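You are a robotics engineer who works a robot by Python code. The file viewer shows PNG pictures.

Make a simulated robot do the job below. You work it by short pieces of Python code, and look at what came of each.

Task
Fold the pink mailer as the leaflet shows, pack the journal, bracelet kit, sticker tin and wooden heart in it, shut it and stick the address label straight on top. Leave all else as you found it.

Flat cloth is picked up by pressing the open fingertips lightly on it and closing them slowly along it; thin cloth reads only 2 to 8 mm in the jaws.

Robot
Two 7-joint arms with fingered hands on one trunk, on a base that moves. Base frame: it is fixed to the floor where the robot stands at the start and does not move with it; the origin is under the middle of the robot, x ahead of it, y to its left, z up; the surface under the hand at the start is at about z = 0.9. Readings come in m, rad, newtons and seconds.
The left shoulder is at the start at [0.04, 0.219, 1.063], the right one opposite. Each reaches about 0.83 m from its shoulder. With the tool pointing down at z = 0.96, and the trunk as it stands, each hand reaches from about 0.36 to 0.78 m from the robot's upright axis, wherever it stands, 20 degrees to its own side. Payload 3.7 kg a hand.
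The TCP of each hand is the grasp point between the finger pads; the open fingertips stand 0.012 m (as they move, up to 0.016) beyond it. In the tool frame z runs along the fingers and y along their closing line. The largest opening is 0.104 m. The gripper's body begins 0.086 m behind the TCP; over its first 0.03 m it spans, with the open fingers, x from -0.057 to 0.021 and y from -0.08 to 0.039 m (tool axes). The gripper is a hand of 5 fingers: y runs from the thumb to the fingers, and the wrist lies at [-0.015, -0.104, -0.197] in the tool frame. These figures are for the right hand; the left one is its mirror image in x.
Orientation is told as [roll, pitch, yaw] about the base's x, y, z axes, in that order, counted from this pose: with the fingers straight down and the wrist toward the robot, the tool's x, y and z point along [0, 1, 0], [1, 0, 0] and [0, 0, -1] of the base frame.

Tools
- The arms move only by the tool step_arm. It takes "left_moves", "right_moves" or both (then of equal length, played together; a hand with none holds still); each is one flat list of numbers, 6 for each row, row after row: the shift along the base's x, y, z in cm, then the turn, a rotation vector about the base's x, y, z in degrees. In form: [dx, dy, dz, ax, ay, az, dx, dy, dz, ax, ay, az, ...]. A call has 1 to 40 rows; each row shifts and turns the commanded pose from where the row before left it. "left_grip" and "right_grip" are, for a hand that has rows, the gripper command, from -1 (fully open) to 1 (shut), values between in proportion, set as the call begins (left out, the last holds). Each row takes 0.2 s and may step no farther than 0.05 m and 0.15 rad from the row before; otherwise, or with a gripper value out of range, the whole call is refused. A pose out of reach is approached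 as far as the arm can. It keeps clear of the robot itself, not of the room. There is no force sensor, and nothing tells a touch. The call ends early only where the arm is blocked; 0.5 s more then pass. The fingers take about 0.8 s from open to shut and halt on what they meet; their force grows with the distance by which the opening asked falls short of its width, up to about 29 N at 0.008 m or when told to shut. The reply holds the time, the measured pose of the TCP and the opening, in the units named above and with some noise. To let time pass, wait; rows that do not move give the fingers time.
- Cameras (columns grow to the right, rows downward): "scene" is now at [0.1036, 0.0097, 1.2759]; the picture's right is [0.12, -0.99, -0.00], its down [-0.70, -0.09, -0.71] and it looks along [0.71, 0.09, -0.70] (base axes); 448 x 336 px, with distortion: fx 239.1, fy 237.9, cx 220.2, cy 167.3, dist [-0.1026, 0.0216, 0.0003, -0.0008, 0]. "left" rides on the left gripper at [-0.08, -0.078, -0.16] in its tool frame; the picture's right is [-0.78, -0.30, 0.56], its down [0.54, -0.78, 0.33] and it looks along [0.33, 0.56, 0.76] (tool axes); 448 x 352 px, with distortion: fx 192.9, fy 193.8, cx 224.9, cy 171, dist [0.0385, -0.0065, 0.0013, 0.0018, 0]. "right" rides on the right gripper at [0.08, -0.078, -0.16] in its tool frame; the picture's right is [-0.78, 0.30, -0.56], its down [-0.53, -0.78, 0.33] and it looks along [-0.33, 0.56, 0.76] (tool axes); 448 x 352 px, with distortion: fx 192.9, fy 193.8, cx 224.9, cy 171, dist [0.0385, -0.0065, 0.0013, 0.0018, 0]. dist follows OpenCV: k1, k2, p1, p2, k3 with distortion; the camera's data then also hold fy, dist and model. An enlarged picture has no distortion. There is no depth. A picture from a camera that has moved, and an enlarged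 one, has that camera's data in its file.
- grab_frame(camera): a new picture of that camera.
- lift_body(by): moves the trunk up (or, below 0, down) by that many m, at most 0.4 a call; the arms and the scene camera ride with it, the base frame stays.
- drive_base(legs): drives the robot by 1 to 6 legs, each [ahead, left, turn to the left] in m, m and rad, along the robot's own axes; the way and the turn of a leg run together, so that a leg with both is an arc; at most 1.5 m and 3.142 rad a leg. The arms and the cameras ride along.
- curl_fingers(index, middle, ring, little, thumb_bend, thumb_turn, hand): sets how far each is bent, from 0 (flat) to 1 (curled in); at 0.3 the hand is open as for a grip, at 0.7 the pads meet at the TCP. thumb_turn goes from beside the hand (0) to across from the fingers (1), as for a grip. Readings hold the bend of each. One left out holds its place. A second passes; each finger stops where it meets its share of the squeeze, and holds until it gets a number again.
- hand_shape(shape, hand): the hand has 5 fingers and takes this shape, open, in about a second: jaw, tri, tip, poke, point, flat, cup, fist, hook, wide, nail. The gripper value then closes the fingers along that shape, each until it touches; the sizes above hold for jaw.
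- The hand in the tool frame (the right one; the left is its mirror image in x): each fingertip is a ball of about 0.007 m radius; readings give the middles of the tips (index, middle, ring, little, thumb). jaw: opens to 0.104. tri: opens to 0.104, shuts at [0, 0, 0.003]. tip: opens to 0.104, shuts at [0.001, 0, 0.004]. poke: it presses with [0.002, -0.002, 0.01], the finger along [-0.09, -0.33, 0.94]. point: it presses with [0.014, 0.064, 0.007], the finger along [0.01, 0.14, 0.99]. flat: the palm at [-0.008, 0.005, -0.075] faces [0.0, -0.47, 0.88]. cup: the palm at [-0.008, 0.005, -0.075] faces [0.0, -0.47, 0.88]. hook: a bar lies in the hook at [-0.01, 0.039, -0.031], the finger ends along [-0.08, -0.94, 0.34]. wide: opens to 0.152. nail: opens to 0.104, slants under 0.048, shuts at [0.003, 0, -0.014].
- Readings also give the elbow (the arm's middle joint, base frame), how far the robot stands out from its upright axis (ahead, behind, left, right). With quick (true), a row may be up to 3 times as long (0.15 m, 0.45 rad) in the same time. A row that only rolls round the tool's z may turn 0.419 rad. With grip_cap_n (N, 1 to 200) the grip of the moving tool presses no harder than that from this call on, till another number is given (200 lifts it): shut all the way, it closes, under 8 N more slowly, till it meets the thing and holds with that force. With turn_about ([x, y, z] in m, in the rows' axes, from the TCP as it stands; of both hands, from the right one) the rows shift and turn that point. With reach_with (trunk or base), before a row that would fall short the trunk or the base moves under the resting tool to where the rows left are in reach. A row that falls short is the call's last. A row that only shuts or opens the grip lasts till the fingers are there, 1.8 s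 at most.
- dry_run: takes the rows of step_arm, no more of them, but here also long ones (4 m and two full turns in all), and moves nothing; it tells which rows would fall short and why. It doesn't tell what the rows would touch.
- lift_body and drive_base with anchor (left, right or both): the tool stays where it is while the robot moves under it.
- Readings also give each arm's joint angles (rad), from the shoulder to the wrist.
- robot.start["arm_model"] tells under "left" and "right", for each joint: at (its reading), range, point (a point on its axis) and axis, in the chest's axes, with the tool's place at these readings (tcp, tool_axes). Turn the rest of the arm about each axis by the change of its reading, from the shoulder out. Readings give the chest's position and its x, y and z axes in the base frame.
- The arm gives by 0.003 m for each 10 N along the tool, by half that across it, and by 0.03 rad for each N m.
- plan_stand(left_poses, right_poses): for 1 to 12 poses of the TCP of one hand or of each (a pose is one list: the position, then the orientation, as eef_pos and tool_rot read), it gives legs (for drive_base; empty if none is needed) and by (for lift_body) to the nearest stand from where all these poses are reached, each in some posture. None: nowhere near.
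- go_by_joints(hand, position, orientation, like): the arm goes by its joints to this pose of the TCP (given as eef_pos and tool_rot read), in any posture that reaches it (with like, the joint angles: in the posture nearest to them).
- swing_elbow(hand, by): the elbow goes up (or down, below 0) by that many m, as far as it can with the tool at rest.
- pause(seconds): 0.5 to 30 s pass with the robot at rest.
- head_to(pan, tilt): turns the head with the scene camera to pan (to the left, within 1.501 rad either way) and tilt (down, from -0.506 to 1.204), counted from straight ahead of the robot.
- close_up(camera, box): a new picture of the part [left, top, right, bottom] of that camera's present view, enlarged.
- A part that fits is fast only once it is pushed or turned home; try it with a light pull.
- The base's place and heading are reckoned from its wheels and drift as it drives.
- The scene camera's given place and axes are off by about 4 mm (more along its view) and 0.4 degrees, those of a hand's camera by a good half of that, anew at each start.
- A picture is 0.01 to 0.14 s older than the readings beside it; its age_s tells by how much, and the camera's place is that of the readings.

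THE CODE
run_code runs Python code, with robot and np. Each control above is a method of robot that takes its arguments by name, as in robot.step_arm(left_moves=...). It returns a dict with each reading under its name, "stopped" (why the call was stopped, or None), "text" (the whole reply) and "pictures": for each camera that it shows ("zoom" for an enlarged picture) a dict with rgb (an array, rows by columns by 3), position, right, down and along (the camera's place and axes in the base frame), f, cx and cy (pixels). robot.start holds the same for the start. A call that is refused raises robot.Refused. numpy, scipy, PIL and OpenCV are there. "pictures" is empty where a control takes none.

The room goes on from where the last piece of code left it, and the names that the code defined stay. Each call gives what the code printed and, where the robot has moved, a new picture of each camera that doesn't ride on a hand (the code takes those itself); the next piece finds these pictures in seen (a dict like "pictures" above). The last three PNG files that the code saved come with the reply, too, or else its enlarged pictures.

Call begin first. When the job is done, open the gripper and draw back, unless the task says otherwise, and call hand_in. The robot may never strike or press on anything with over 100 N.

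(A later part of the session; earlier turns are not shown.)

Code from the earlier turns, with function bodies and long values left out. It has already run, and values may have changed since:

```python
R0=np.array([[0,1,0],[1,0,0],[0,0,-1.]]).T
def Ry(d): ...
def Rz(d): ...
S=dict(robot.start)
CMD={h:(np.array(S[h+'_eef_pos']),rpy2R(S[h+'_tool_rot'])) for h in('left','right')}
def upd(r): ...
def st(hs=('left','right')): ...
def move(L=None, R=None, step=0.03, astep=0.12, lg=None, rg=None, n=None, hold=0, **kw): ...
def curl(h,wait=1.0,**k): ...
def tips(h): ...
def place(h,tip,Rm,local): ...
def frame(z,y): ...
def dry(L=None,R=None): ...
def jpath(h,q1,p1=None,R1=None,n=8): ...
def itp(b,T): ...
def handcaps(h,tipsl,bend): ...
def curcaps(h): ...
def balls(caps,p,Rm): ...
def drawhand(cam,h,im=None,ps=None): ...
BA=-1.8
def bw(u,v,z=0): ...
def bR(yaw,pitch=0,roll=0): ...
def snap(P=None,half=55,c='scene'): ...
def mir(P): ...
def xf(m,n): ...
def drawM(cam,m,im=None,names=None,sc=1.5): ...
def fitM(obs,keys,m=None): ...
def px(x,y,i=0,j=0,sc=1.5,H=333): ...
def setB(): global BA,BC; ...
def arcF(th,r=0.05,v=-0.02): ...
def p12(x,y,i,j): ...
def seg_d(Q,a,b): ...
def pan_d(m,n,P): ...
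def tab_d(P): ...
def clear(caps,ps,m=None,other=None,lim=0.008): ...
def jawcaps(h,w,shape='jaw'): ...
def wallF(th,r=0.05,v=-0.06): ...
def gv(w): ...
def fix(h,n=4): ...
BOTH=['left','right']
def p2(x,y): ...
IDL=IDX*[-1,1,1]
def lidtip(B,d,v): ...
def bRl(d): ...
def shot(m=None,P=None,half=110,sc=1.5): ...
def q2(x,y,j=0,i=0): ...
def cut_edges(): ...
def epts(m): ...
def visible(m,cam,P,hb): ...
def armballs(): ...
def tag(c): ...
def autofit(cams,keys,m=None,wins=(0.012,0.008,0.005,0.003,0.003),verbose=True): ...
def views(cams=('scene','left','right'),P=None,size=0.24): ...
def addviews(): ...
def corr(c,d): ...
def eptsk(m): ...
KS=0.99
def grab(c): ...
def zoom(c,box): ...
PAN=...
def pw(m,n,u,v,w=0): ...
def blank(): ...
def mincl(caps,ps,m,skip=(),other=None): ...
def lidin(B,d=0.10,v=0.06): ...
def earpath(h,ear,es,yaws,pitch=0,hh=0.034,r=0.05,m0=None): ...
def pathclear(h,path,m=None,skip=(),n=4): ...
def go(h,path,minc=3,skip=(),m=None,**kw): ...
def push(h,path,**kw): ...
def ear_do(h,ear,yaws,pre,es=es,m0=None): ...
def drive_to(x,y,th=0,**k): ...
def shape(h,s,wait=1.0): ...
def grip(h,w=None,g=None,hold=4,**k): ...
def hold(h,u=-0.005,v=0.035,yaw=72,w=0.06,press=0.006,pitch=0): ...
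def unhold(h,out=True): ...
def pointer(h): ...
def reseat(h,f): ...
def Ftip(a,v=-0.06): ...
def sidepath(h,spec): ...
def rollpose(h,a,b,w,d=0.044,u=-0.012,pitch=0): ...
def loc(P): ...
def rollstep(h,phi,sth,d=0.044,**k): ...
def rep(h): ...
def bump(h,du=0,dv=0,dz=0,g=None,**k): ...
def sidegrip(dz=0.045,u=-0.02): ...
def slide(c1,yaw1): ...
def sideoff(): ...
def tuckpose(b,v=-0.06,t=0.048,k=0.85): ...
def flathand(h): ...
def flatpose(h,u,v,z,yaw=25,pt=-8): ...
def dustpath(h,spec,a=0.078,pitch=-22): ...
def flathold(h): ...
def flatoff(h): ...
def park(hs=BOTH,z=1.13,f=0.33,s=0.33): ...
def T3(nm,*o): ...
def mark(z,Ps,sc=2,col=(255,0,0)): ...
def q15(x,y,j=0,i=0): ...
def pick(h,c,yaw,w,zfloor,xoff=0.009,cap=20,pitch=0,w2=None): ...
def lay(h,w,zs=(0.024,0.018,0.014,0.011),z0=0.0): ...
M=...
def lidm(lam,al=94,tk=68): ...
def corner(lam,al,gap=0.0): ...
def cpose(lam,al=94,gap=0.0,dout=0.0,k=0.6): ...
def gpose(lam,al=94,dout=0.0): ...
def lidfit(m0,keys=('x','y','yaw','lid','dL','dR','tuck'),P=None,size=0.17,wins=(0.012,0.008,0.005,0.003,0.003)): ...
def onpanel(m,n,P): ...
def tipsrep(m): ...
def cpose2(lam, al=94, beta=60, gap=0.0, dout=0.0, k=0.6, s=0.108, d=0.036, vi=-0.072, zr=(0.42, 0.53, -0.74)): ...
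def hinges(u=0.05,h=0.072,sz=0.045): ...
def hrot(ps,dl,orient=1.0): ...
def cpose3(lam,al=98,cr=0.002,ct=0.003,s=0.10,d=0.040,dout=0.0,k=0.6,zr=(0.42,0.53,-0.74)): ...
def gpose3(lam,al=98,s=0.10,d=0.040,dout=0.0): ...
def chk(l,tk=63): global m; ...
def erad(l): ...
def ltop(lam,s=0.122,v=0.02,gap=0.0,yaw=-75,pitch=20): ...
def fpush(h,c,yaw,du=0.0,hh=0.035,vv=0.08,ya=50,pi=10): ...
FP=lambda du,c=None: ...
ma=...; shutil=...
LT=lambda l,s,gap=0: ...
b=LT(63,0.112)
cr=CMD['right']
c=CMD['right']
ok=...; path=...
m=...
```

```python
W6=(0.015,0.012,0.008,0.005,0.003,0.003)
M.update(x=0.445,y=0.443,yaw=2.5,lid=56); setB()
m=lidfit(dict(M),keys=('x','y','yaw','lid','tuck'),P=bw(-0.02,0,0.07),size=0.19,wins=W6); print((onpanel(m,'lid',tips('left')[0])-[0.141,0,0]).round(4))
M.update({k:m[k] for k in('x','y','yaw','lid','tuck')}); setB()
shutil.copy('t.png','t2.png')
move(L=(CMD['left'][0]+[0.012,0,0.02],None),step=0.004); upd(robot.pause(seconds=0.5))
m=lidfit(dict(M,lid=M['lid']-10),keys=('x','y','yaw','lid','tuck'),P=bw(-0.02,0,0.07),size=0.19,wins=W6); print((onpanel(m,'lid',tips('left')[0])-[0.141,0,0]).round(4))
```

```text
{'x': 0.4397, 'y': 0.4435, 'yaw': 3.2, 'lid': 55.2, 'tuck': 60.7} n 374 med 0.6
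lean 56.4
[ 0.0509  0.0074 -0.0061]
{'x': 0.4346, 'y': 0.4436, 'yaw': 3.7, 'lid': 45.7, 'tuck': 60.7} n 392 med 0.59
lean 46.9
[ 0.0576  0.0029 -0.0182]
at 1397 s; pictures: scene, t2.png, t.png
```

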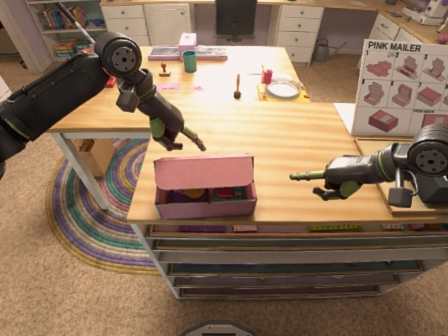

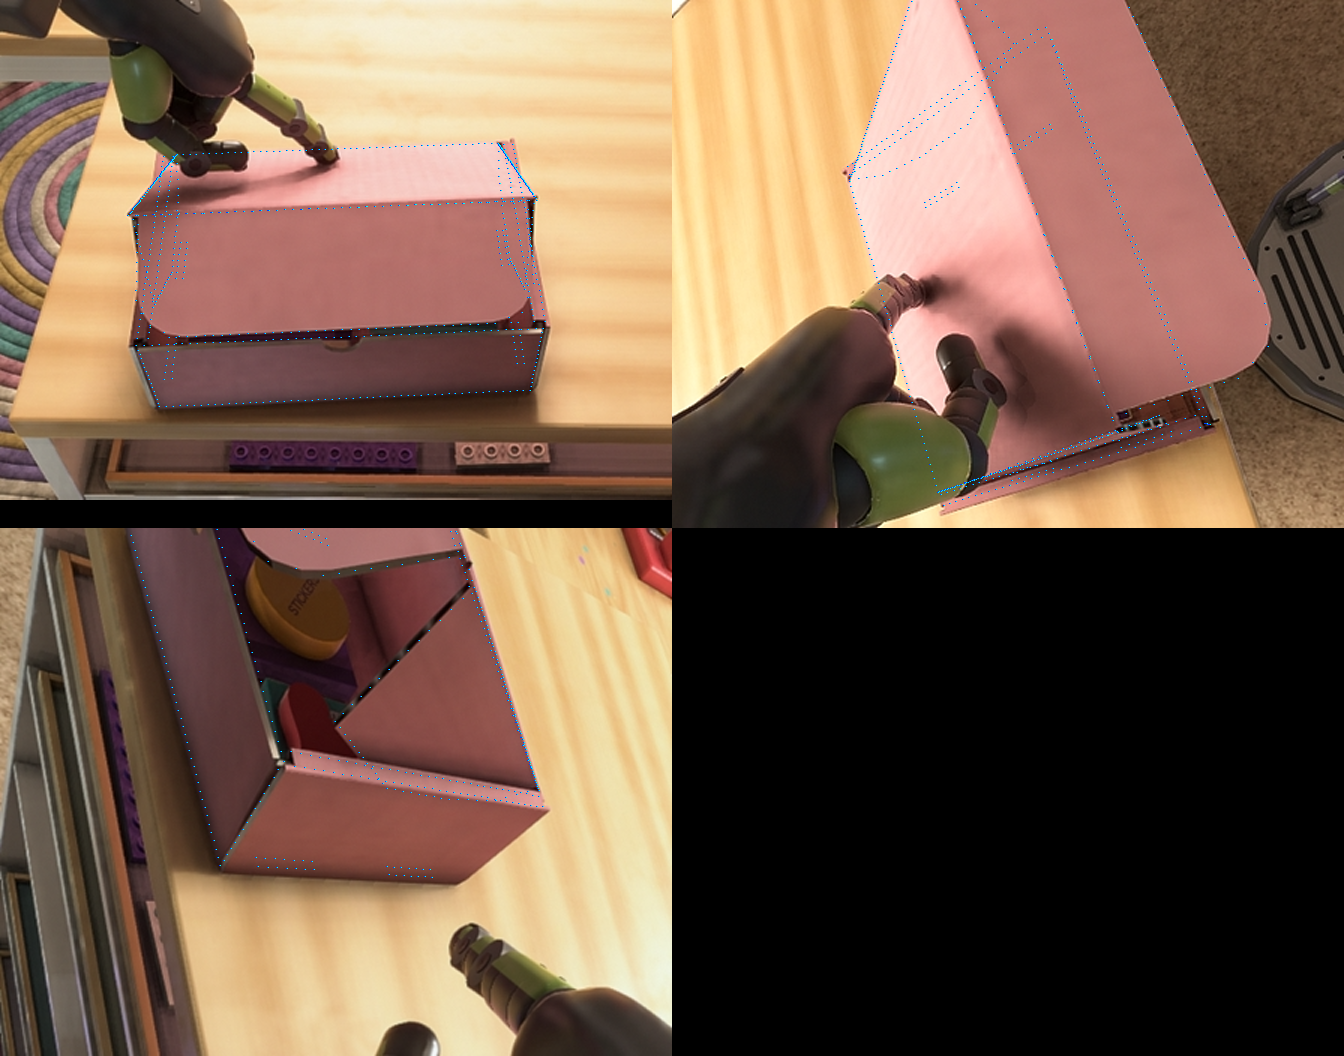

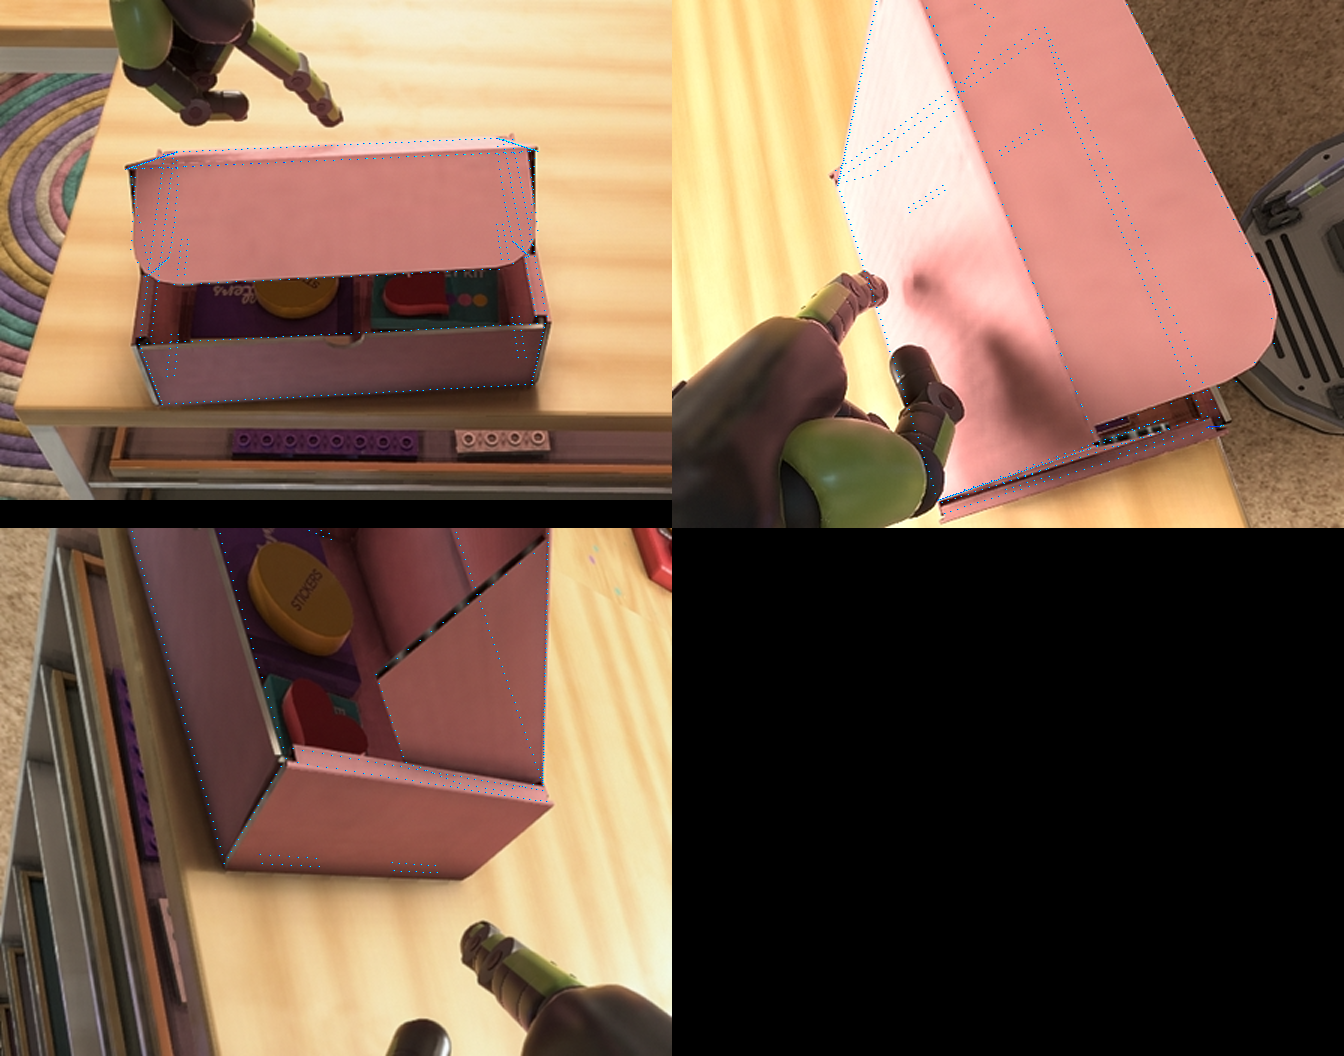

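```python
M.update({k:m[k] for k in('x','y','yaw','lid','tuck')}); M.update(dL=90,dR=90); setB(); c0=np.array([M['x'],M['y']])
c1=np.array([0.535,0.435]); P={}
FQ=lambda h,c,yaw,du=0: fpush(h,c,yaw,du=du,hh=0.03,vv=0.088,ya=50,pi=5)
for h in BOTH:
    s=1 if h=='left' else -1
    a=FQ(h,c0,M['yaw'],-0.012)
    P[h]=[(a[0]+[0.06,s*0.11,0.14],a[1]),(a[0]+[0.0,s*0.05,0.05],a[1]),a]
P['left'][0]=(CMD['left'][0]+[0,0.14,0.03],CMD['left'][1]); P['left'].insert(1,(FQ('left',c0,M['yaw'])[0]+[0.03,0.10,0.10],FQ('left',c0,M['yaw'])[1]))
P['right']=[CMD['right']]*2+P['right'][1:]
for h in BOTH: print(h,pathclear(h,P[h]),[p_[0].round(3) for p_ in P[h]], clear(curcaps(h),FQ(h,c0,M['yaw']),M,lim=0.02))
dry(L=P['left']+[FQ('left',c1,0)],R=P['right']+[FQ('right',c1,0)])
```

```text
left (10, 'F:t0', 3) [array([0.46 , 0.687, 1.063]), array([0.325, 0.709, 1.016]), array([0.283, 0.658, 0.966]), array([0.283, 0.608, 0.916])] {'F:t0': -1, 'F:f0': 3, 'eFL:t0': 12, 'eFL:f0': 10, 'sL:t0': 13, 'sL:f0': 10, 'rL:f0': 16, 'iL:t0': 12, 'iL:f0': 11}
right (10, 'F:t0', 3) [array([0.355, 0.16 , 0.982]), array([0.355, 0.16 , 0.982]), array([0.294, 0.217, 0.966]), array([0.294, 0.267, 0.916])] {'F:t0': -2, 'F:f0': 3, 'eFR:t0': 14, 'eFR:f0': 12, 'sR:t0': 15, 'sR:f0': 13, 'rR:f0': 18, 'iR:t0': 14, 'iR:f0': 13}
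every row is in reach
at 1397 s; pictures: scene
```

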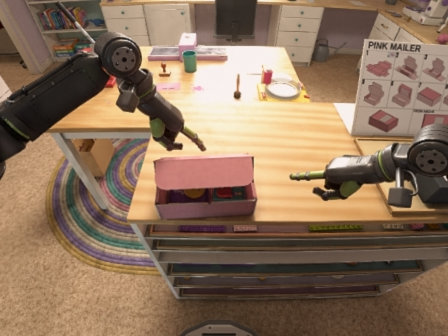

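```python
move(L=P['left'],R=P['right'],step=0.025); st()
move(L=[FQ('left',c0,M['yaw']),FQ('left',c0+[0.02,0],0),FQ('left',c1,0)],R=[FQ('right',c0,M['yaw']),FQ('right',c0+[0.02,0],0),FQ('right',c1,0)],step=0.007)
move(L=FQ('left',c1,0,-0.015),R=FQ('right',c1,0,-0.015),step=0.01)
move(L=[(CMD['left'][0]+[-0.02,0.07,0.03],None),(CMD['left'][0]+[0.0,0.12,0.12],None)],R=[(CMD['right'][0]+[-0.02,-0.07,0.03],None),(CMD['right'][0]+[0,-0.12,0.12],None)],step=0.025)
M.update(x=c1[0]+0.002,y=0.438,yaw=0); setB()
m=lidfit(dict(M),keys=('x','y','yaw','lid','tuck'),P=bw(-0.02,0,0.07),size=0.19,wins=W6); st()
```

```text
left [0.2853 0.6085 0.9146] [  0.4   4.8 -50.4] w 0.0476 elb [0.0853, 0.9341, 1.1648] q [0.908, 1.321, -1.283, 2.41, 1.054, -0.906, 0.264]
right [0.2954 0.2665 0.9171] [-0.3  5.3 50. ] w 0.0485 elb [0.135, -0.0764, 1.0989] q [0.745, 1.052, -1.063, 2.402, 0.937, -1.169, 0.377]
t 1401.4 stopped None base [-0.0317, 0.4109, -0.001] chest [-0.0308, 0.4101, 1.2181]
{'x': 0.5402, 'y': 0.444, 'yaw': 0.5, 'lid': 45.4, 'tuck': 62.0} n 552 med 0.6
lean 46.6
left [0.3889 0.726  1.0356] [  0.2   4.7 -50.4] w 0.05 elb [0.0836, 0.9392, 1.1986] q [1.15, 1.372, -1.016, 1.95, 1.728, -1.197, -0.351]
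right [0.3858 0.1455 1.0354] [-0.3  5.3 50.1] w 0.0473 elb [0.1183, -0.1031, 1.1661] q [0.997, 1.236, -0.812, 2.044, 1.576, -1.288, -0.147]
t 1409.4 stopped None base [-0.0317, 0.4109, -0.001] chest [-0.0297, 0.4097, 1.2181]
at 1409 s; pictures: scene, t.png
```

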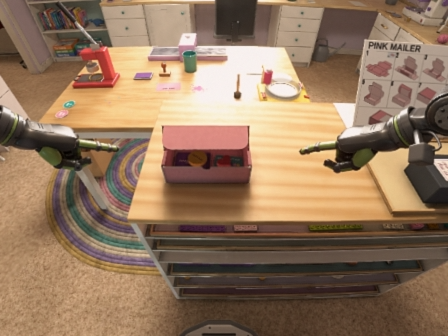

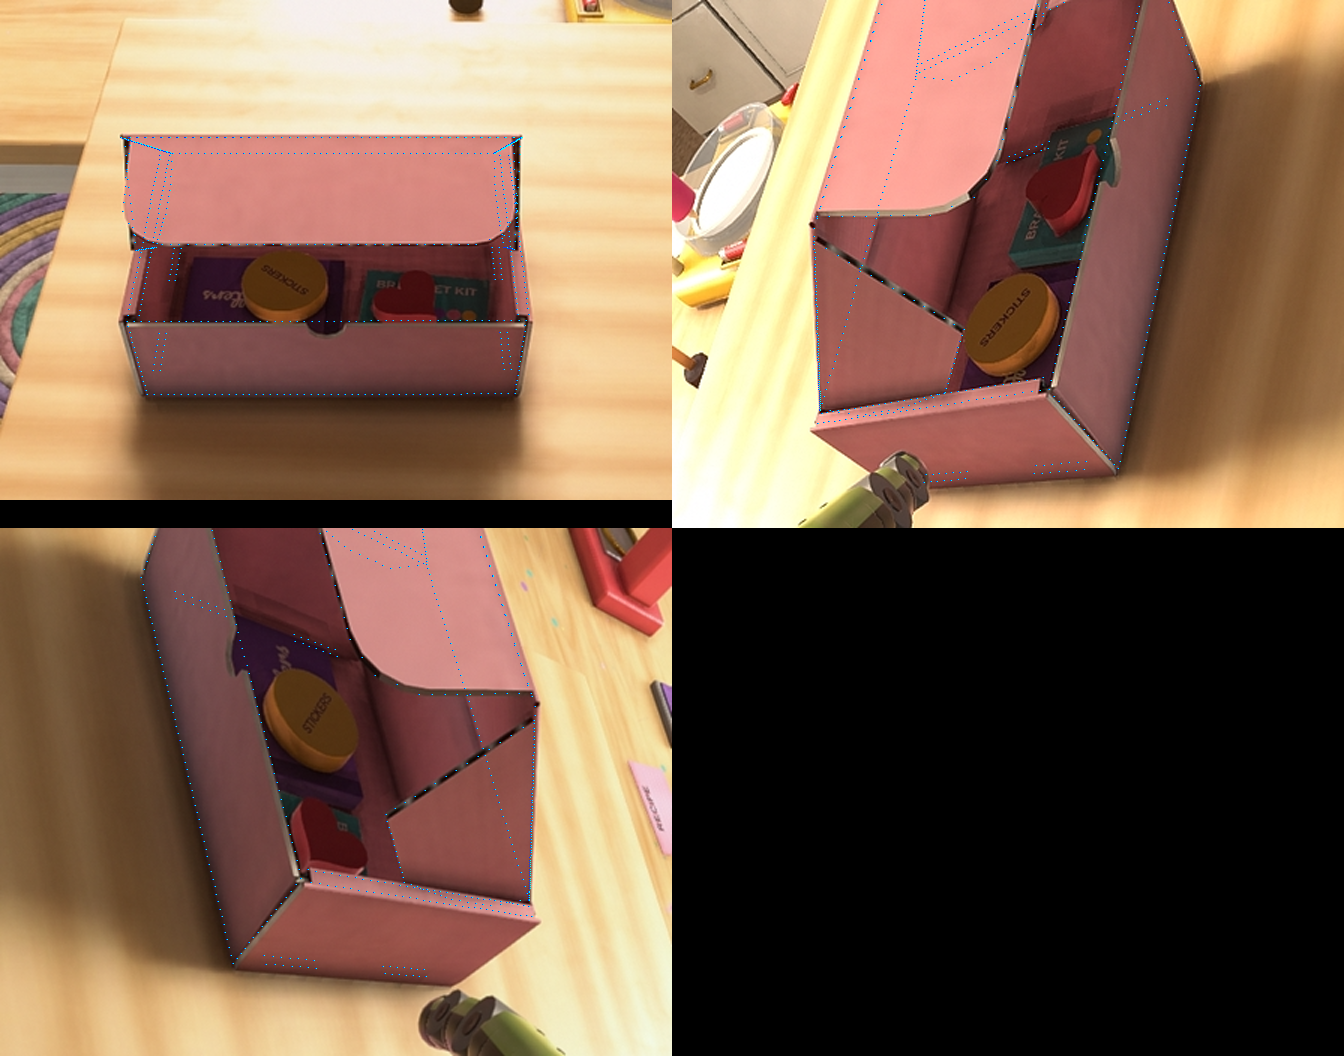

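```python
M.update({k:m[k] for k in('x','y','yaw','lid','tuck')}); setB()
for n in('tuck','lid','rL','iL','F'): print(n,np.array(PAN[n][3]).round(4).tolist(), [loc(pw(M,n,u/KS,v/KS)).round(4).tolist() for u,v in PAN[n][3]] if n in('rL','iL','F') else '')
shape('left','jaw'); grip('left',0.07,grip_cap_n=200)
shape('right','jaw'); upd(robot.pause(seconds=2))
print(curl('right',index=0.5,middle=0.5,ring=0.5,little=0.5,thumb_bend=0.5,thumb_turn=1,wait=2.0),S['right_bend'])
print(S['left_fingertips'])
```

```text
tuck [[0.2792, -0.098], [0.2792, 0.098], [0.3218, 0.098], [0.3356, 0.0911], [0.3406, 0.0772], [0.3406, -0.0772], [0.3356, -0.0911], [0.3218, -0.098]] 
lid [[0.1396, -0.103], [0.1396, 0.103], [0.2792, 0.103], [0.2792, -0.103]] 
rL [[-0.0683, 0.1822], [0.0683, 0.1822], [0.0683, 0.1881], [-0.0683, 0.1881]] [[-0.0683, 0.1108, 0.0689], [0.0683, 0.1108, 0.0689], [0.0683, 0.1048, 0.0687], [-0.0683, 0.1048, 0.0687]]
iL [[-0.0683, 0.1881], [0.0683, 0.1881], [0.0658, 0.2554], [-0.0658, 0.2554]] [[-0.0683, 0.1048, 0.0687], [0.0683, 0.1048, 0.0687], [0.0658, 0.1079, 0.0014], [-0.0658, 0.1079, 0.0014]]
F [[-0.0718, -0.1109], [-0.0718, 0.1109], [-0.1396, 0.1109], [-0.1396, -0.1109]] [[-0.0718, -0.1109, 0.0007], [-0.0718, 0.1109, 0.0007], [-0.0725, 0.1109, 0.0685], [-0.0725, -0.1109, 0.0685]]
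[[ 0.0063  0.0332  0.0038]
 [-0.0112  0.033   0.004 ]
 [-0.0272  0.0331  0.0011]
 [-0.0433  0.0349 -0.0121]
 [ 0.0005 -0.0328  0.0031]] [0.5, 0.5, 0.5, 0.5, 0.5, 1.0]
[[-0.0066, 0.0418, 0.0043], [0.0111, 0.0417, 0.0044], [0.0268, 0.0424, 0.0004], [0.0431, 0.0436, -0.0135], [0.0001, -0.0424, 0.0031]]
at 1421 s; pictures: scene
```

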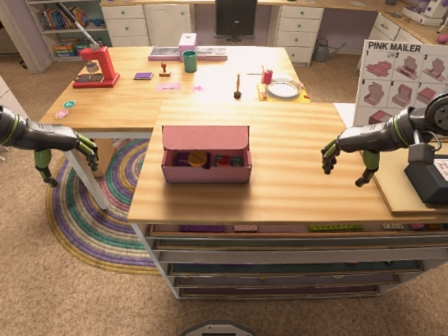

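```python
from scipy.optimize import brentq
TR=np.array(S['right_fingertips']); TLh=np.array(S['left_fingertips'])
def backstop(du=0.0,hh=0.035,v0=0.0,tilt=18):
    zz=Rz(BA)@np.array([-np.sin(np.radians(tilt)),0,-np.cos(np.radians(tilt))]); Rw=frame(zz,Rz(BA)@np.array([0,-1.,0]))
    yl=(TLh[0]-TLh[4]); yl/=np.linalg.norm(yl); zl=np.array([0,0,1.]); Rl=frame(zl-yl*(zl@yl),yl); Rm=Rw@Rl.T
    return (bw(0.0718+0.008+du,v0,hh)-Rm@((TLh[0]+TLh[4])/2),Rm)
def tpose(lam,tk,t=0.042,gt=0.0,gi=0.0,v0=0.0):
    m_=lidm(lam,90,tk); th=pw(m_,'tuck',0.282+t,v0,-0.0085-gt); D=np.hypot(TR[0][1]-TR[4][1],TR[0][2]-TR[4][2])
    f=lambda s: np.linalg.norm(pw(m_,'lid',0.282-s,v0,-0.0085-gi)-th)-D
    s=brentq(f,-0.005,0.1); ix=pw(m_,'lid',0.282-s,v0,-0.0085-gi); tpose.s=s
    y=(ix-th)/D; x=Rz(BA)@np.array([0,1.,0]); z=np.cross(x,y); Rm=np.c_[x,y,z]
    return (th-Rm@TR[4],Rm)
l0=M['B']+M['lid']-90
TP=[(l0,62),(49,72),(52,84),(54,96),(56,108),(62,108),(67,108),(70,106)]
bs=backstop()
print('L',clear(curcaps('left'),bs,M,lim=0.015))
for l,tk in TP:
    ps=tpose(l,tk); print(l,tk,round(tpose.s,3),ps[0].round(3),np.degrees(np.arcsin(ps[1][2,1])).round(0),clear(curcaps('right'),ps,lidm(l,90,tk),(curcaps('left'),bs),lim=0.008))
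a=tpose(l0,62,gt=0.006,gi=0.006)
pr=[(a[0]+[-0.03,-0.12,0.06],a[1]),(a[0]+[-0.01,0,0.04],a[1]),a]
b=backstop(0.012); pl=[(b[0]+[-0.08,0.24,0.14],b[1]),(b[0]+[0.03,0.18,0.10],b[1]),(b[0]+[0.02,0,0.06],b[1]),b]
print(pathclear('right',pr),pathclear('left',pl)); dry(L=pl+[bs]); dry(R=pr+[tpose(*x) for x in TP])
```

```text
L {'B:th': -1, 'B:t4': -1, 'B:t0': 0, 'B:f0': 3, 'lid:th': 2, 'lid:t4': 8, 'lid:f0': 10}
46.6352960959959 62 0.025 [0.5   0.443 1.062] -5.0 {'lid:t1': -1, 'lid:t2': 1, 'lid:t0': -1, 'tuck:t4': -1}
49 72 0.027 [0.498 0.443 1.052] 2.0 {'lid:t1': -1, 'lid:t2': 1, 'lid:f1': 8, 'lid:t0': -1, 'lid:f0': 8, 'tuck:t4': -1}
52 84 0.032 [0.497 0.443 1.041] 10.0 {'lid:t1': -1, 'lid:t2': 1, 'lid:f1': 7, 'lid:t0': -1, 'lid:f0': 7, 'tuck:t4': -1}
54 96 0.038 [0.5   0.443 1.032] 14.0 {'lid:t1': -1, 'lid:t2': 1, 'lid:f1': 7, 'lid:t0': -1, 'lid:f0': 7, 'tuck:t4': -1}
56 108 0.048 [0.506 0.443 1.023] 16.0 {'lid:t1': -1, 'lid:t2': 1, 'lid:f1': 7, 'lid:t0': -1, 'lid:f0': 7, 'tuck:t4': -1}
62 108 0.048 [0.501 0.443 1.012] 22.0 {'lid:t1': -1, 'lid:t2': 1, 'lid:f1': 7, 'lid:t0': -1, 'lid:f0': 7, 'tuck:t4': -1}
67 108 0.048 [0.498 0.443 1.002] 27.0 {'F:t4': 6, 'lid:t1': -1, 'lid:t2': 1, 'lid:f1': 7, 'lid:t0': -1, 'lid:f0': 7, 'tuck:t4': -1}
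70 106 0.046 [0.495 0.443 0.997] 30.0 {'F:t4': -2, 'lid:t1': -1, 'lid:t2': 1, 'lid:f1': 7, 'lid:t0': -1, 'lid:f0': 7, 'tuck:t4': -1}
(5, 'lid:t1', 2) (11, 'B:th', 3)
left hand would fall short: row 1, 2, 3, 4, 5 (row 1: the arm is stretched; short by 0.02 m and 0.07 rad; no clear posture reaches the last pose from here; it does with the base 0.2 m ahead and 0.0 to the left; with reach_with the robot looks for a place from which the rows are in reach)
every row is in reach
at 1421 s; pictures: scene
```

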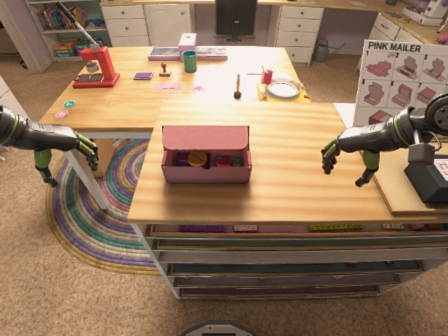

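```python
import io,contextlib
def qdry(**k):
    buf=io.StringIO()
    with contextlib.redirect_stdout(buf): ok=dry(**k)
    return ok,buf.getvalue()[:160]
for tilt,hh in((8,0.05),(0,0.052),(-8,0.055),(-15,0.056)):
    bs=backstop(0,hh,0,tilt); b=backstop(0.012,hh,0,tilt)
    pl=[(b[0]+[-0.12,0.24,0.12],b[1]),(b[0]+[0.0,0.17,0.06],b[1]),(b[0]+[0.005,0,0.04],b[1]),b]
    print(tilt,clear(curcaps('left'),bs,M,lim=0.01),pathclear('left',pl),qdry(L=pl+[bs]))
print(S['stands out'],S['trunk travel left (down, up)'] if 'trunk travel left (down, up)' in S else '')
```

```text
8 {'B:th': -3, 'B:t4': -2, 'B:t0': 0, 'B:f0': 1, 'lid:th': -3, 'lid:t4': -2, 'lid:t0': 4, 'lid:f0': 2} (8, 'B:th', 3) (False, 'left hand would fall short: row 2, 3, 4, 5 (row 2: the arm is stretched; short by 0.08 m and 0.0 rad; no clear posture reaches the last pose from here; it does ')
0 {'B:th': -5, 'B:t4': -4, 'B:t0': 0, 'B:f0': -1, 'lid:th': -5, 'lid:t4': -4, 'lid:t0': 1, 'lid:f0': 0} (6, 'B:th', 3) (False, 'left hand would fall short: row 2, 3, 4, 5 (row 2: the arm is stretched; short by 0.042 m and 0.0 rad; no clear posture reaches the last pose from here; it does')
-8 {'B:th': -4, 'B:t4': -6, 'B:t0': -1, 'B:f0': -2, 'lid:th': -6, 'lid:t4': -6, 'lid:t0': -1, 'lid:f0': -2} (4, 'B:th', 3) (False, 'left hand would fall short: row 3, 4 (row 3: the arm is stretched; short by 0.022 m and 0.0 rad; another posture of the arm reaches the last pose; with reach_wi')
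-15 {'B:th': -3, 'B:t4': -7, 'B:t0': -3, 'B:f0': -4, 'lid:th': -7, 'lid:t4': -7, 'lid:t0': -3, 'lid:f0': -4} (1, 'lid:th', 3) (True, 'every row is in reach\n')
[0.492, 0.302, 0.596, 0.588] [-0.454, 0.017]
at 1421 s; pictures: scene
```

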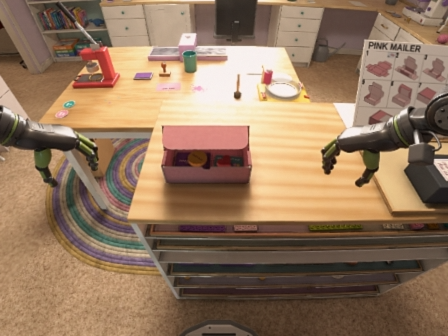

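```python
upd(robot.drive_base(legs=[[0.043,0.02,0]])); fix(BOTH,3); st()
m=lidfit(dict(M),keys=('x','y','yaw','lid','tuck','B'),P=bw(-0.02,0,0.07),size=0.19,wins=W6)
M.update({k:m[k] for k in('x','y','yaw','lid','tuck','B')}); setB()
for tilt,hh in((8,0.05),(0,0.052),(-5,0.055)):
    bs=backstop(0.003,hh,0,tilt); b=backstop(0.014,hh,0,tilt)
    pl=[(b[0]+[-0.12,0.24,0.12],b[1]),(b[0]+[-0.01,0.17,0.05],b[1]),(b[0]+[0.0,0,0.03],b[1]),b]
    print(tilt,clear(curcaps('left'),bs,M,lim=0.01),pathclear('left',pl),qdry(L=pl+[bs]))
```

```text
fix left [46.1 20.1 -1.8]
fix right [43.7 20.3 -1.1]
left [0.4319 0.7453 1.0344] [  0.3   4.9 -50.5] w 0.07 elb [0.1238, 0.9578, 1.1951] q [1.148, 1.37, -1.018, 1.948, 1.726, -1.197, -0.351]
right [0.4294 0.1649 1.035 ] [-0.5  5.2 50. ] w 0.0518 elb [0.1612, -0.0839, 1.1697] q [0.998, 1.234, -0.812, 2.044, 1.574, -1.29, -0.145]
t 1423.7 stopped None base [0.0115, 0.4323, -0.0] chest [0.0144, 0.4298, 1.217]
{'x': 0.5395, 'y': 0.4441, 'yaw': 0.2, 'lid': 44.3, 'tuck': 60.7, 'B': 92.3} n 505 med 0.59
lean 46.5
8 {'B:th': 1, 'B:t4': 2, 'B:t0': 4, 'B:f0': 5, 'lid:th': 1, 'lid:t4': 2, 'lid:t0': 8, 'lid:f0': 7} (11, 'B:th', 3) (False, 'left hand would fall short: row 3, 4, 5 (row 3: joint 4 at its end (1 is at the shoulder); short by 0.087 m and 0.0 rad; no clear posture reaches the last pose ')
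0 {'B:th': -2, 'B:t4': 0, 'B:t0': 4, 'B:f0': 4, 'lid:th': -2, 'lid:t4': 0, 'lid:t0': 5, 'lid:f0': 4} (9, 'B:th', 3) (True, 'every row is in reach\n')
-5 {'B:th': -1, 'B:t4': -1, 'B:t0': 4, 'B:f0': 3, 'lid:th': -2, 'lid:t4': -1, 'lid:t0': 4, 'lid:f0': 3} (8, 'B:th', 3) (True, 'every row is in reach\n')
at 1424 s; pictures: scene, t.png
```

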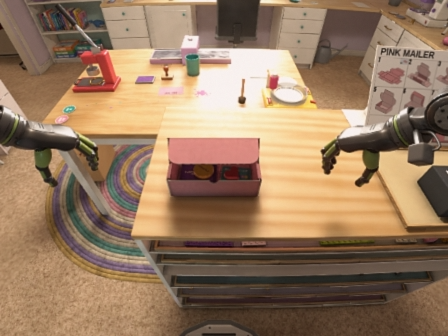

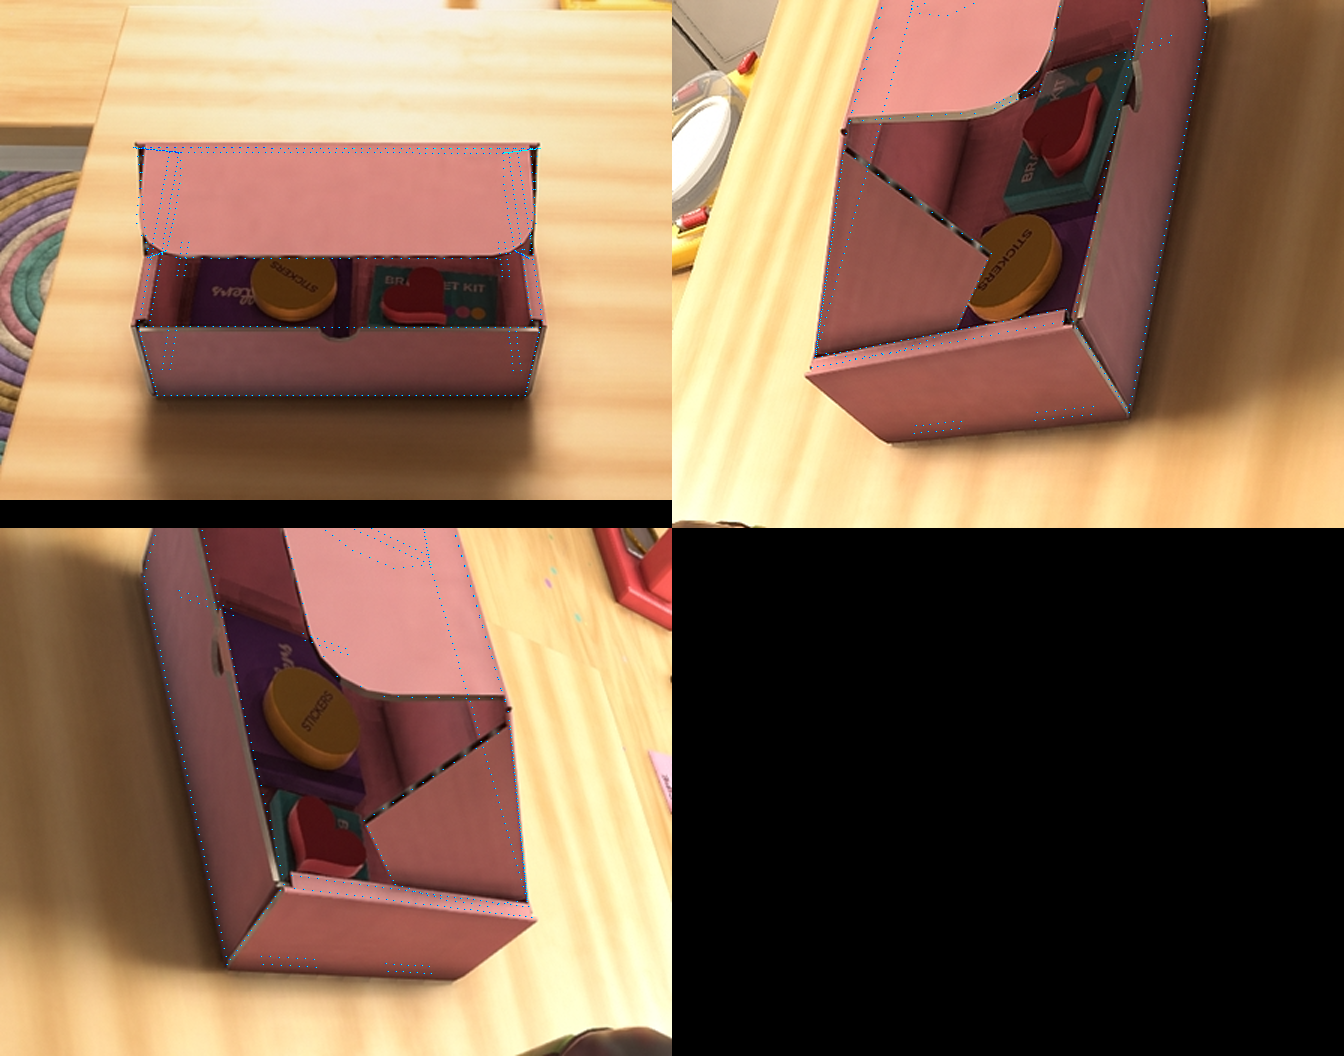

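```python
TLh=curl('left',index=0.43,middle=0.43,ring=0.43,little=0.43,thumb_bend=0.43,thumb_turn=1,wait=1.5); print(TLh)
def backstop(du=0.0,hh=0.052,v0=0.0,tilt=0,sk=3):
    zz=Rz(BA)@np.array([-np.sin(np.radians(tilt)),0,-np.cos(np.radians(tilt))]); Rw=frame(zz,Rz(BA-sk)@np.array([0,-1.,0]))
    yl=(TLh[0]-TLh[4]); yl/=np.linalg.norm(yl); zl=np.array([0,0,1.]); Rl=frame(zl-yl*(zl@yl),yl); Rm=Rw@Rl.T
    return (bw(0.0718+0.008+du,v0,hh)-Rm@((TLh[0]+TLh[4])/2),Rm)
bs=backstop(0.002); b=backstop(0.013); print(clear(curcaps('left'),bs,M,lim=0.01))
pl=[(b[0]+[-0.12,0.24,0.12],b[1]),(b[0]+[-0.01,0.17,0.05],b[1]),(b[0]+[0.0,0,0.03],b[1]),b]
go('left',pl,step=0.025); push('left',[bs],step=0.004)
l0=M['B']+M['lid']-90
a=tpose(l0,62,gt=0.007,gi=0.007)
pr=[(a[0]+[-0.03,-0.16,0.05],Rz(25)@a[1]),(a[0]+[-0.01,-0.06,0.04],a[1]),(a[0]+[0,0,0.025],a[1]),a]
print(pathclear('right',pr),qdry(R=pr+[tpose(*x) for x in TP]))
go('right',pr,step=0.02); st()
m=lidfit(dict(M),keys=('x','y','yaw','lid','tuck'),P=bw(-0.03,0,0.09),size=0.17,wins=W6)
```

```text
[[-0.0066  0.0418  0.0043]
 [ 0.0111  0.0417  0.0044]
 [ 0.0268  0.0424  0.0004]
 [ 0.0431  0.0436 -0.0135]
 [-0.0004 -0.0435  0.0028]]
{'B:th': 0, 'B:t4': 1, 'B:t0': 1, 'B:f0': 0, 'lid:th': 0, 'lid:t4': 1, 'lid:t0': 2, 'lid:f0': 1}
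(5, 'tuck:t4', 3) (True, 'every row is in reach\n')
left [0.6246 0.4451 0.9571] [ -0.2  -1.  -88.6] w 0.0702 elb [0.3645, 0.6655, 1.154] q [1.34, 0.108, -1.15, 0.621, 1.719, -1.311, -1.161]
right [0.4956 0.4434 1.0704] [0.1 0.6 0.3] w 0.0518 elb [0.3602, 0.1428, 1.2102] q [1.529, 0.283, -1.354, 1.831, 0.937, -1.719, 1.426]
t 1437.5 stopped None base [0.0115, 0.4323, -0.0] chest [0.0166, 0.43, 1.2185]
{'x': 0.5396, 'y': 0.4438, 'yaw': -0.1, 'lid': 43.8, 'tuck': 64.5} n 290 med 0.46
lean 46.1
at 1438 s; pictures: scene, t.png
```

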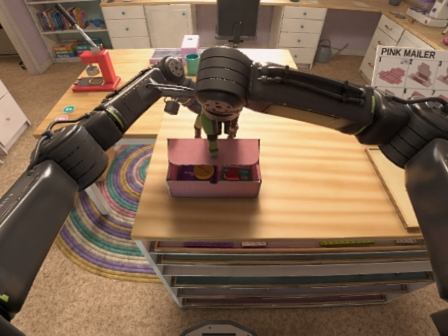

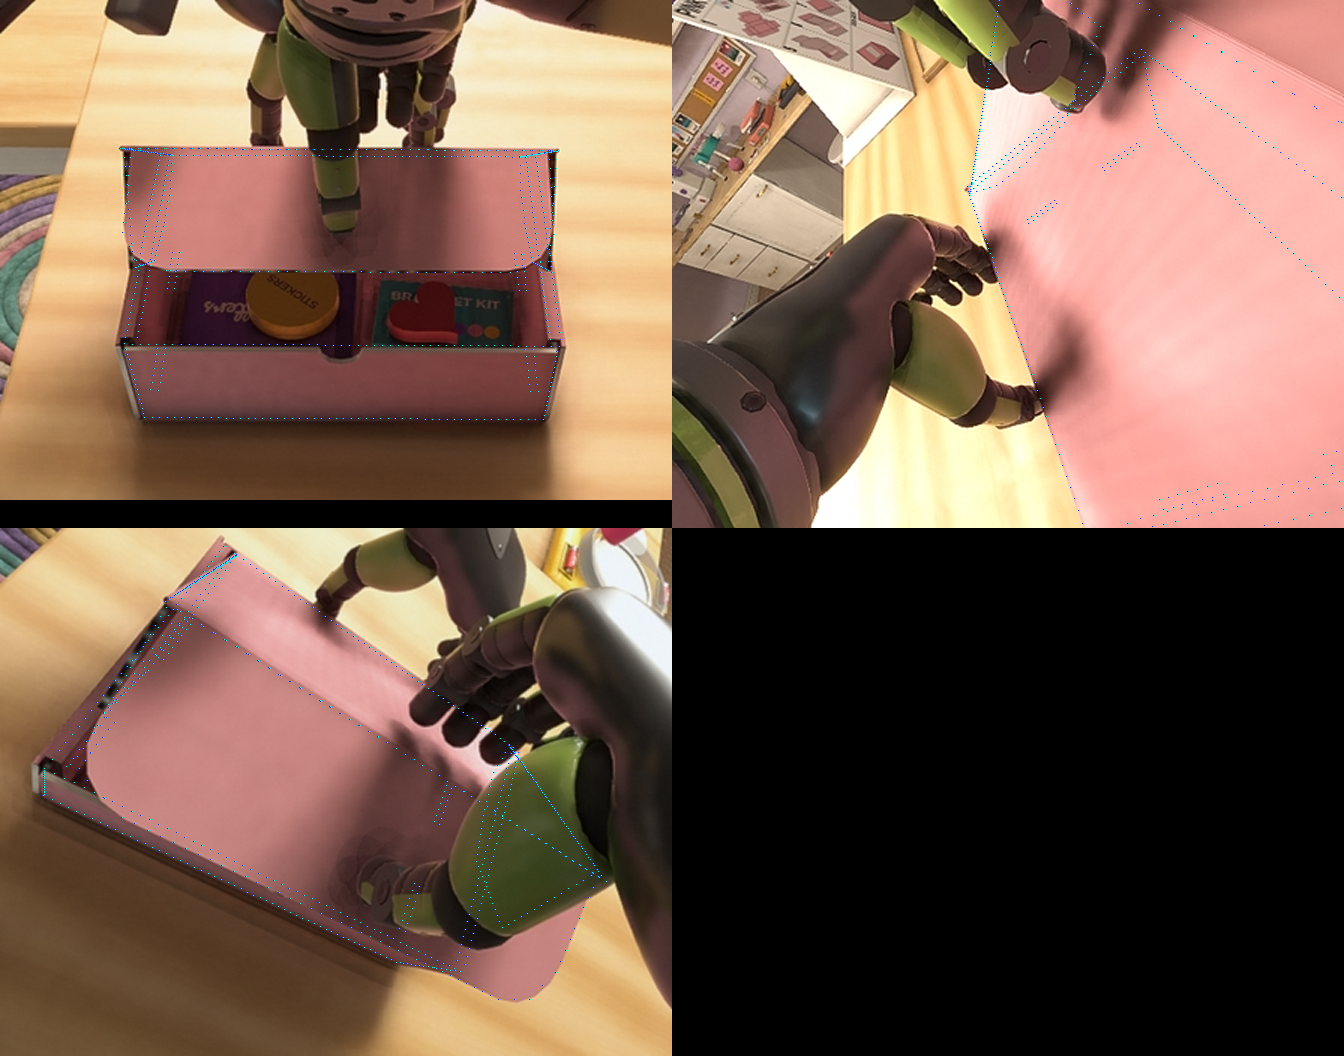

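```python
def tk_chk(l,tk):
    global m
    upd(robot.pause(seconds=0.5))
    m=lidfit(lidm(l,90,tk),keys=('x','y','yaw','lid','tuck'),P=bw(-0.03,0,0.08),size=0.17,wins=W6); tr=tips('right')
    print('thumb on tuck',(onpanel(m,'tuck',tr[4])-[0.282,0,0]).round(4),'idx on lid',(onpanel(m,'lid',tr[0])-[0.282,0,0]).round(4),'tip',loc(pw(m,'tuck',0.344,0,0)).round(4),np.array(S['right_fingertips'])[[0,4]].tolist())
move(R=[tpose(l0,62,gi=0.003),tpose(49,73,gi=0.003),tpose(52,85,gi=0.002),tpose(54,97,gi=0.001)],step=0.004,astep=0.04)
tk_chk(54,93)
```

```text
{'x': 0.5441, 'y': 0.443, 'yaw': -0.6, 'lid': 55.1, 'tuck': 82.4} n 195 med 0.62
lean 57.4
thumb on tuck [ 0.0413 -0.0023 -0.0047] idx on lid [-0.0359  0.0066 -0.012 ] tip [-0.0836  0.0002  0.0968] [[0.0063, 0.0332, 0.0038], [-0.0015, -0.036, 0.0046]]
at 1441 s; pictures: scene, t.png
```

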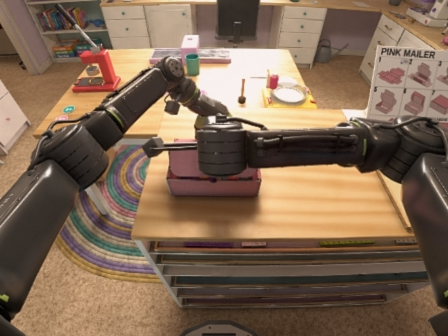

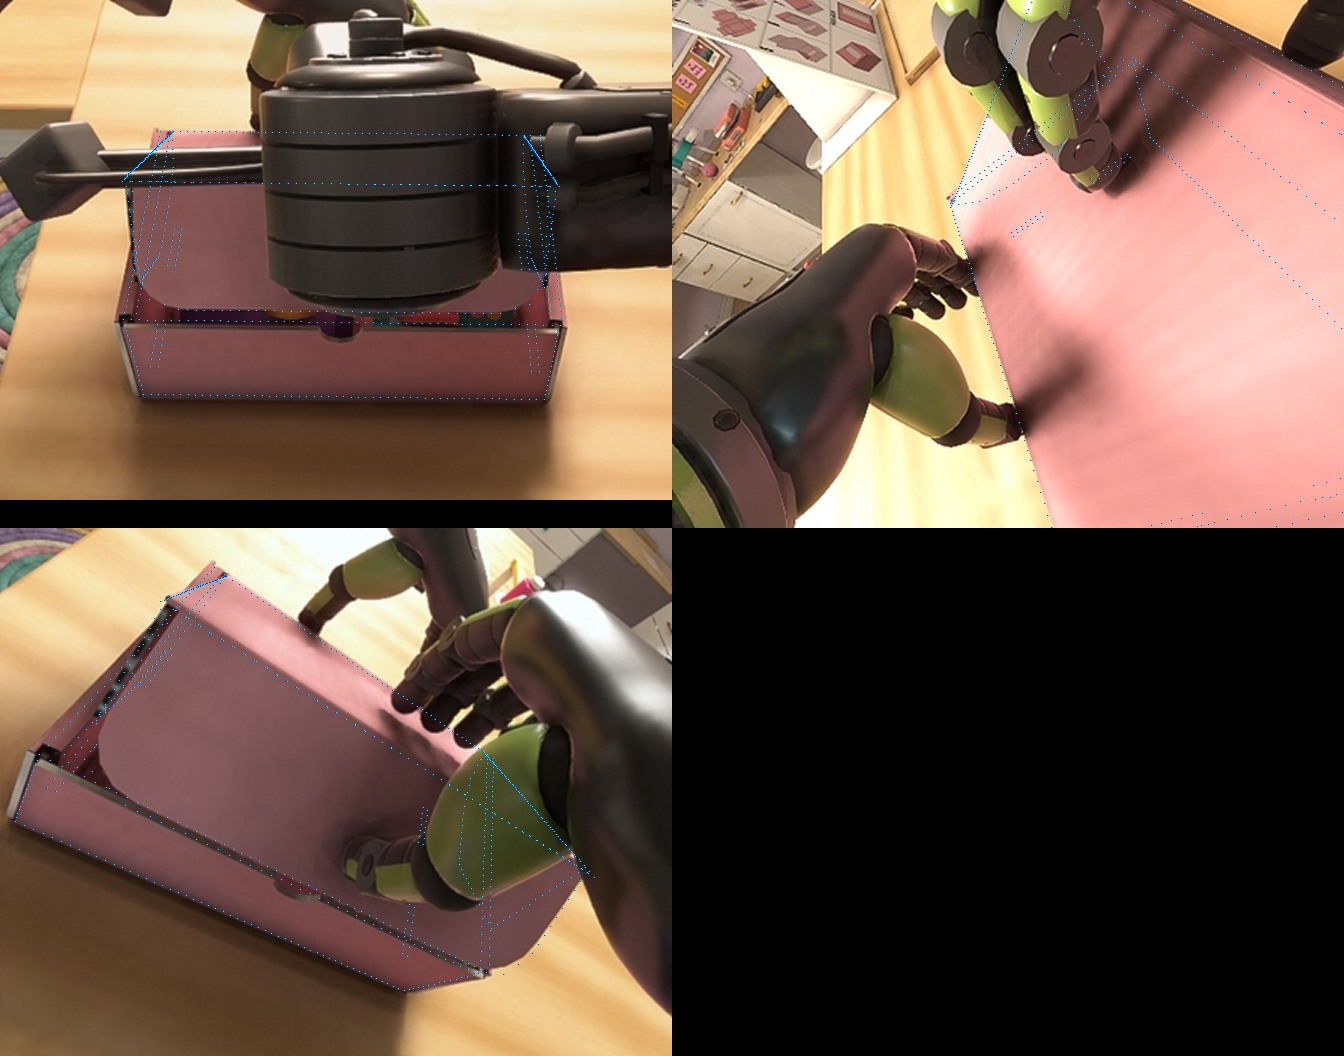

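```python
M.update(x=m['x'],y=m['y'],yaw=m['yaw']); setB()
move(R=[tpose(56,95,gt=-0.005,gi=0.001),tpose(57,106,gt=-0.006,gi=0.0)],step=0.003,astep=0.04)
tk_chk(58,102)
```

```text
{'x': 0.5451, 'y': 0.4416, 'yaw': -2.0, 'lid': 57.9, 'tuck': 104.8} n 240 med 0.37
lean 60.2
thumb on tuck [ 0.0378 -0.0013 -0.008 ] idx on lid [-0.0522  0.0079 -0.0106] tip [-0.0669  0.0003  0.0786] [[0.0063, 0.0332, 0.0038], [-0.0008, -0.0368, 0.0034]]
at 1443 s; pictures: scene, t.png
```

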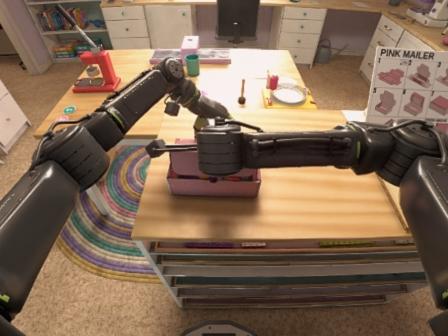

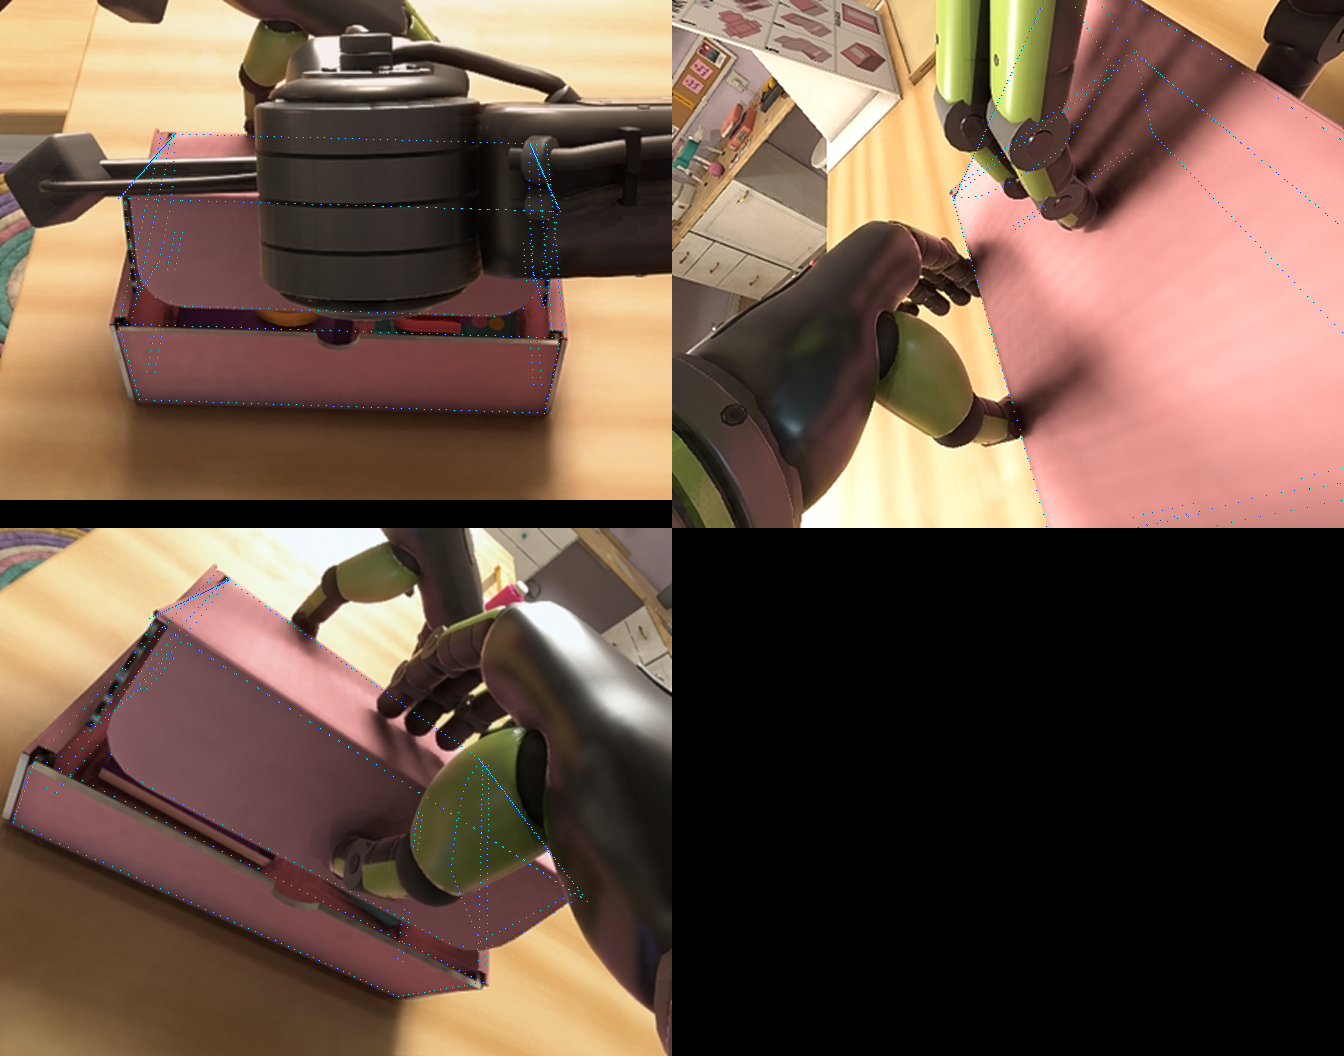

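```python
M.update(x=m['x'],y=m['y'],yaw=m['yaw']); setB()
c=CMD['right']; c=(c[0]-erad(72)*0.0015,c[1])
move(R=[c,hrot(c,4),hrot(c,8)],step=0.003,astep=0.04)
tk_chk(66,106)
```

```text
{'x': 0.5453, 'y': 0.4409, 'yaw': -1.7, 'lid': 66.6, 'tuck': 108.3} n 178 med 0.74
lean 68.9
thumb on tuck [ 0.0358 -0.0002 -0.0073] idx on lid [-0.0547  0.0089 -0.0125] tip [-0.0638 -0.0011  0.0575] [[0.0063, 0.0332, 0.0038], [-0.0013, -0.0366, 0.004]]
at 1446 s; pictures: scene, t.png
```

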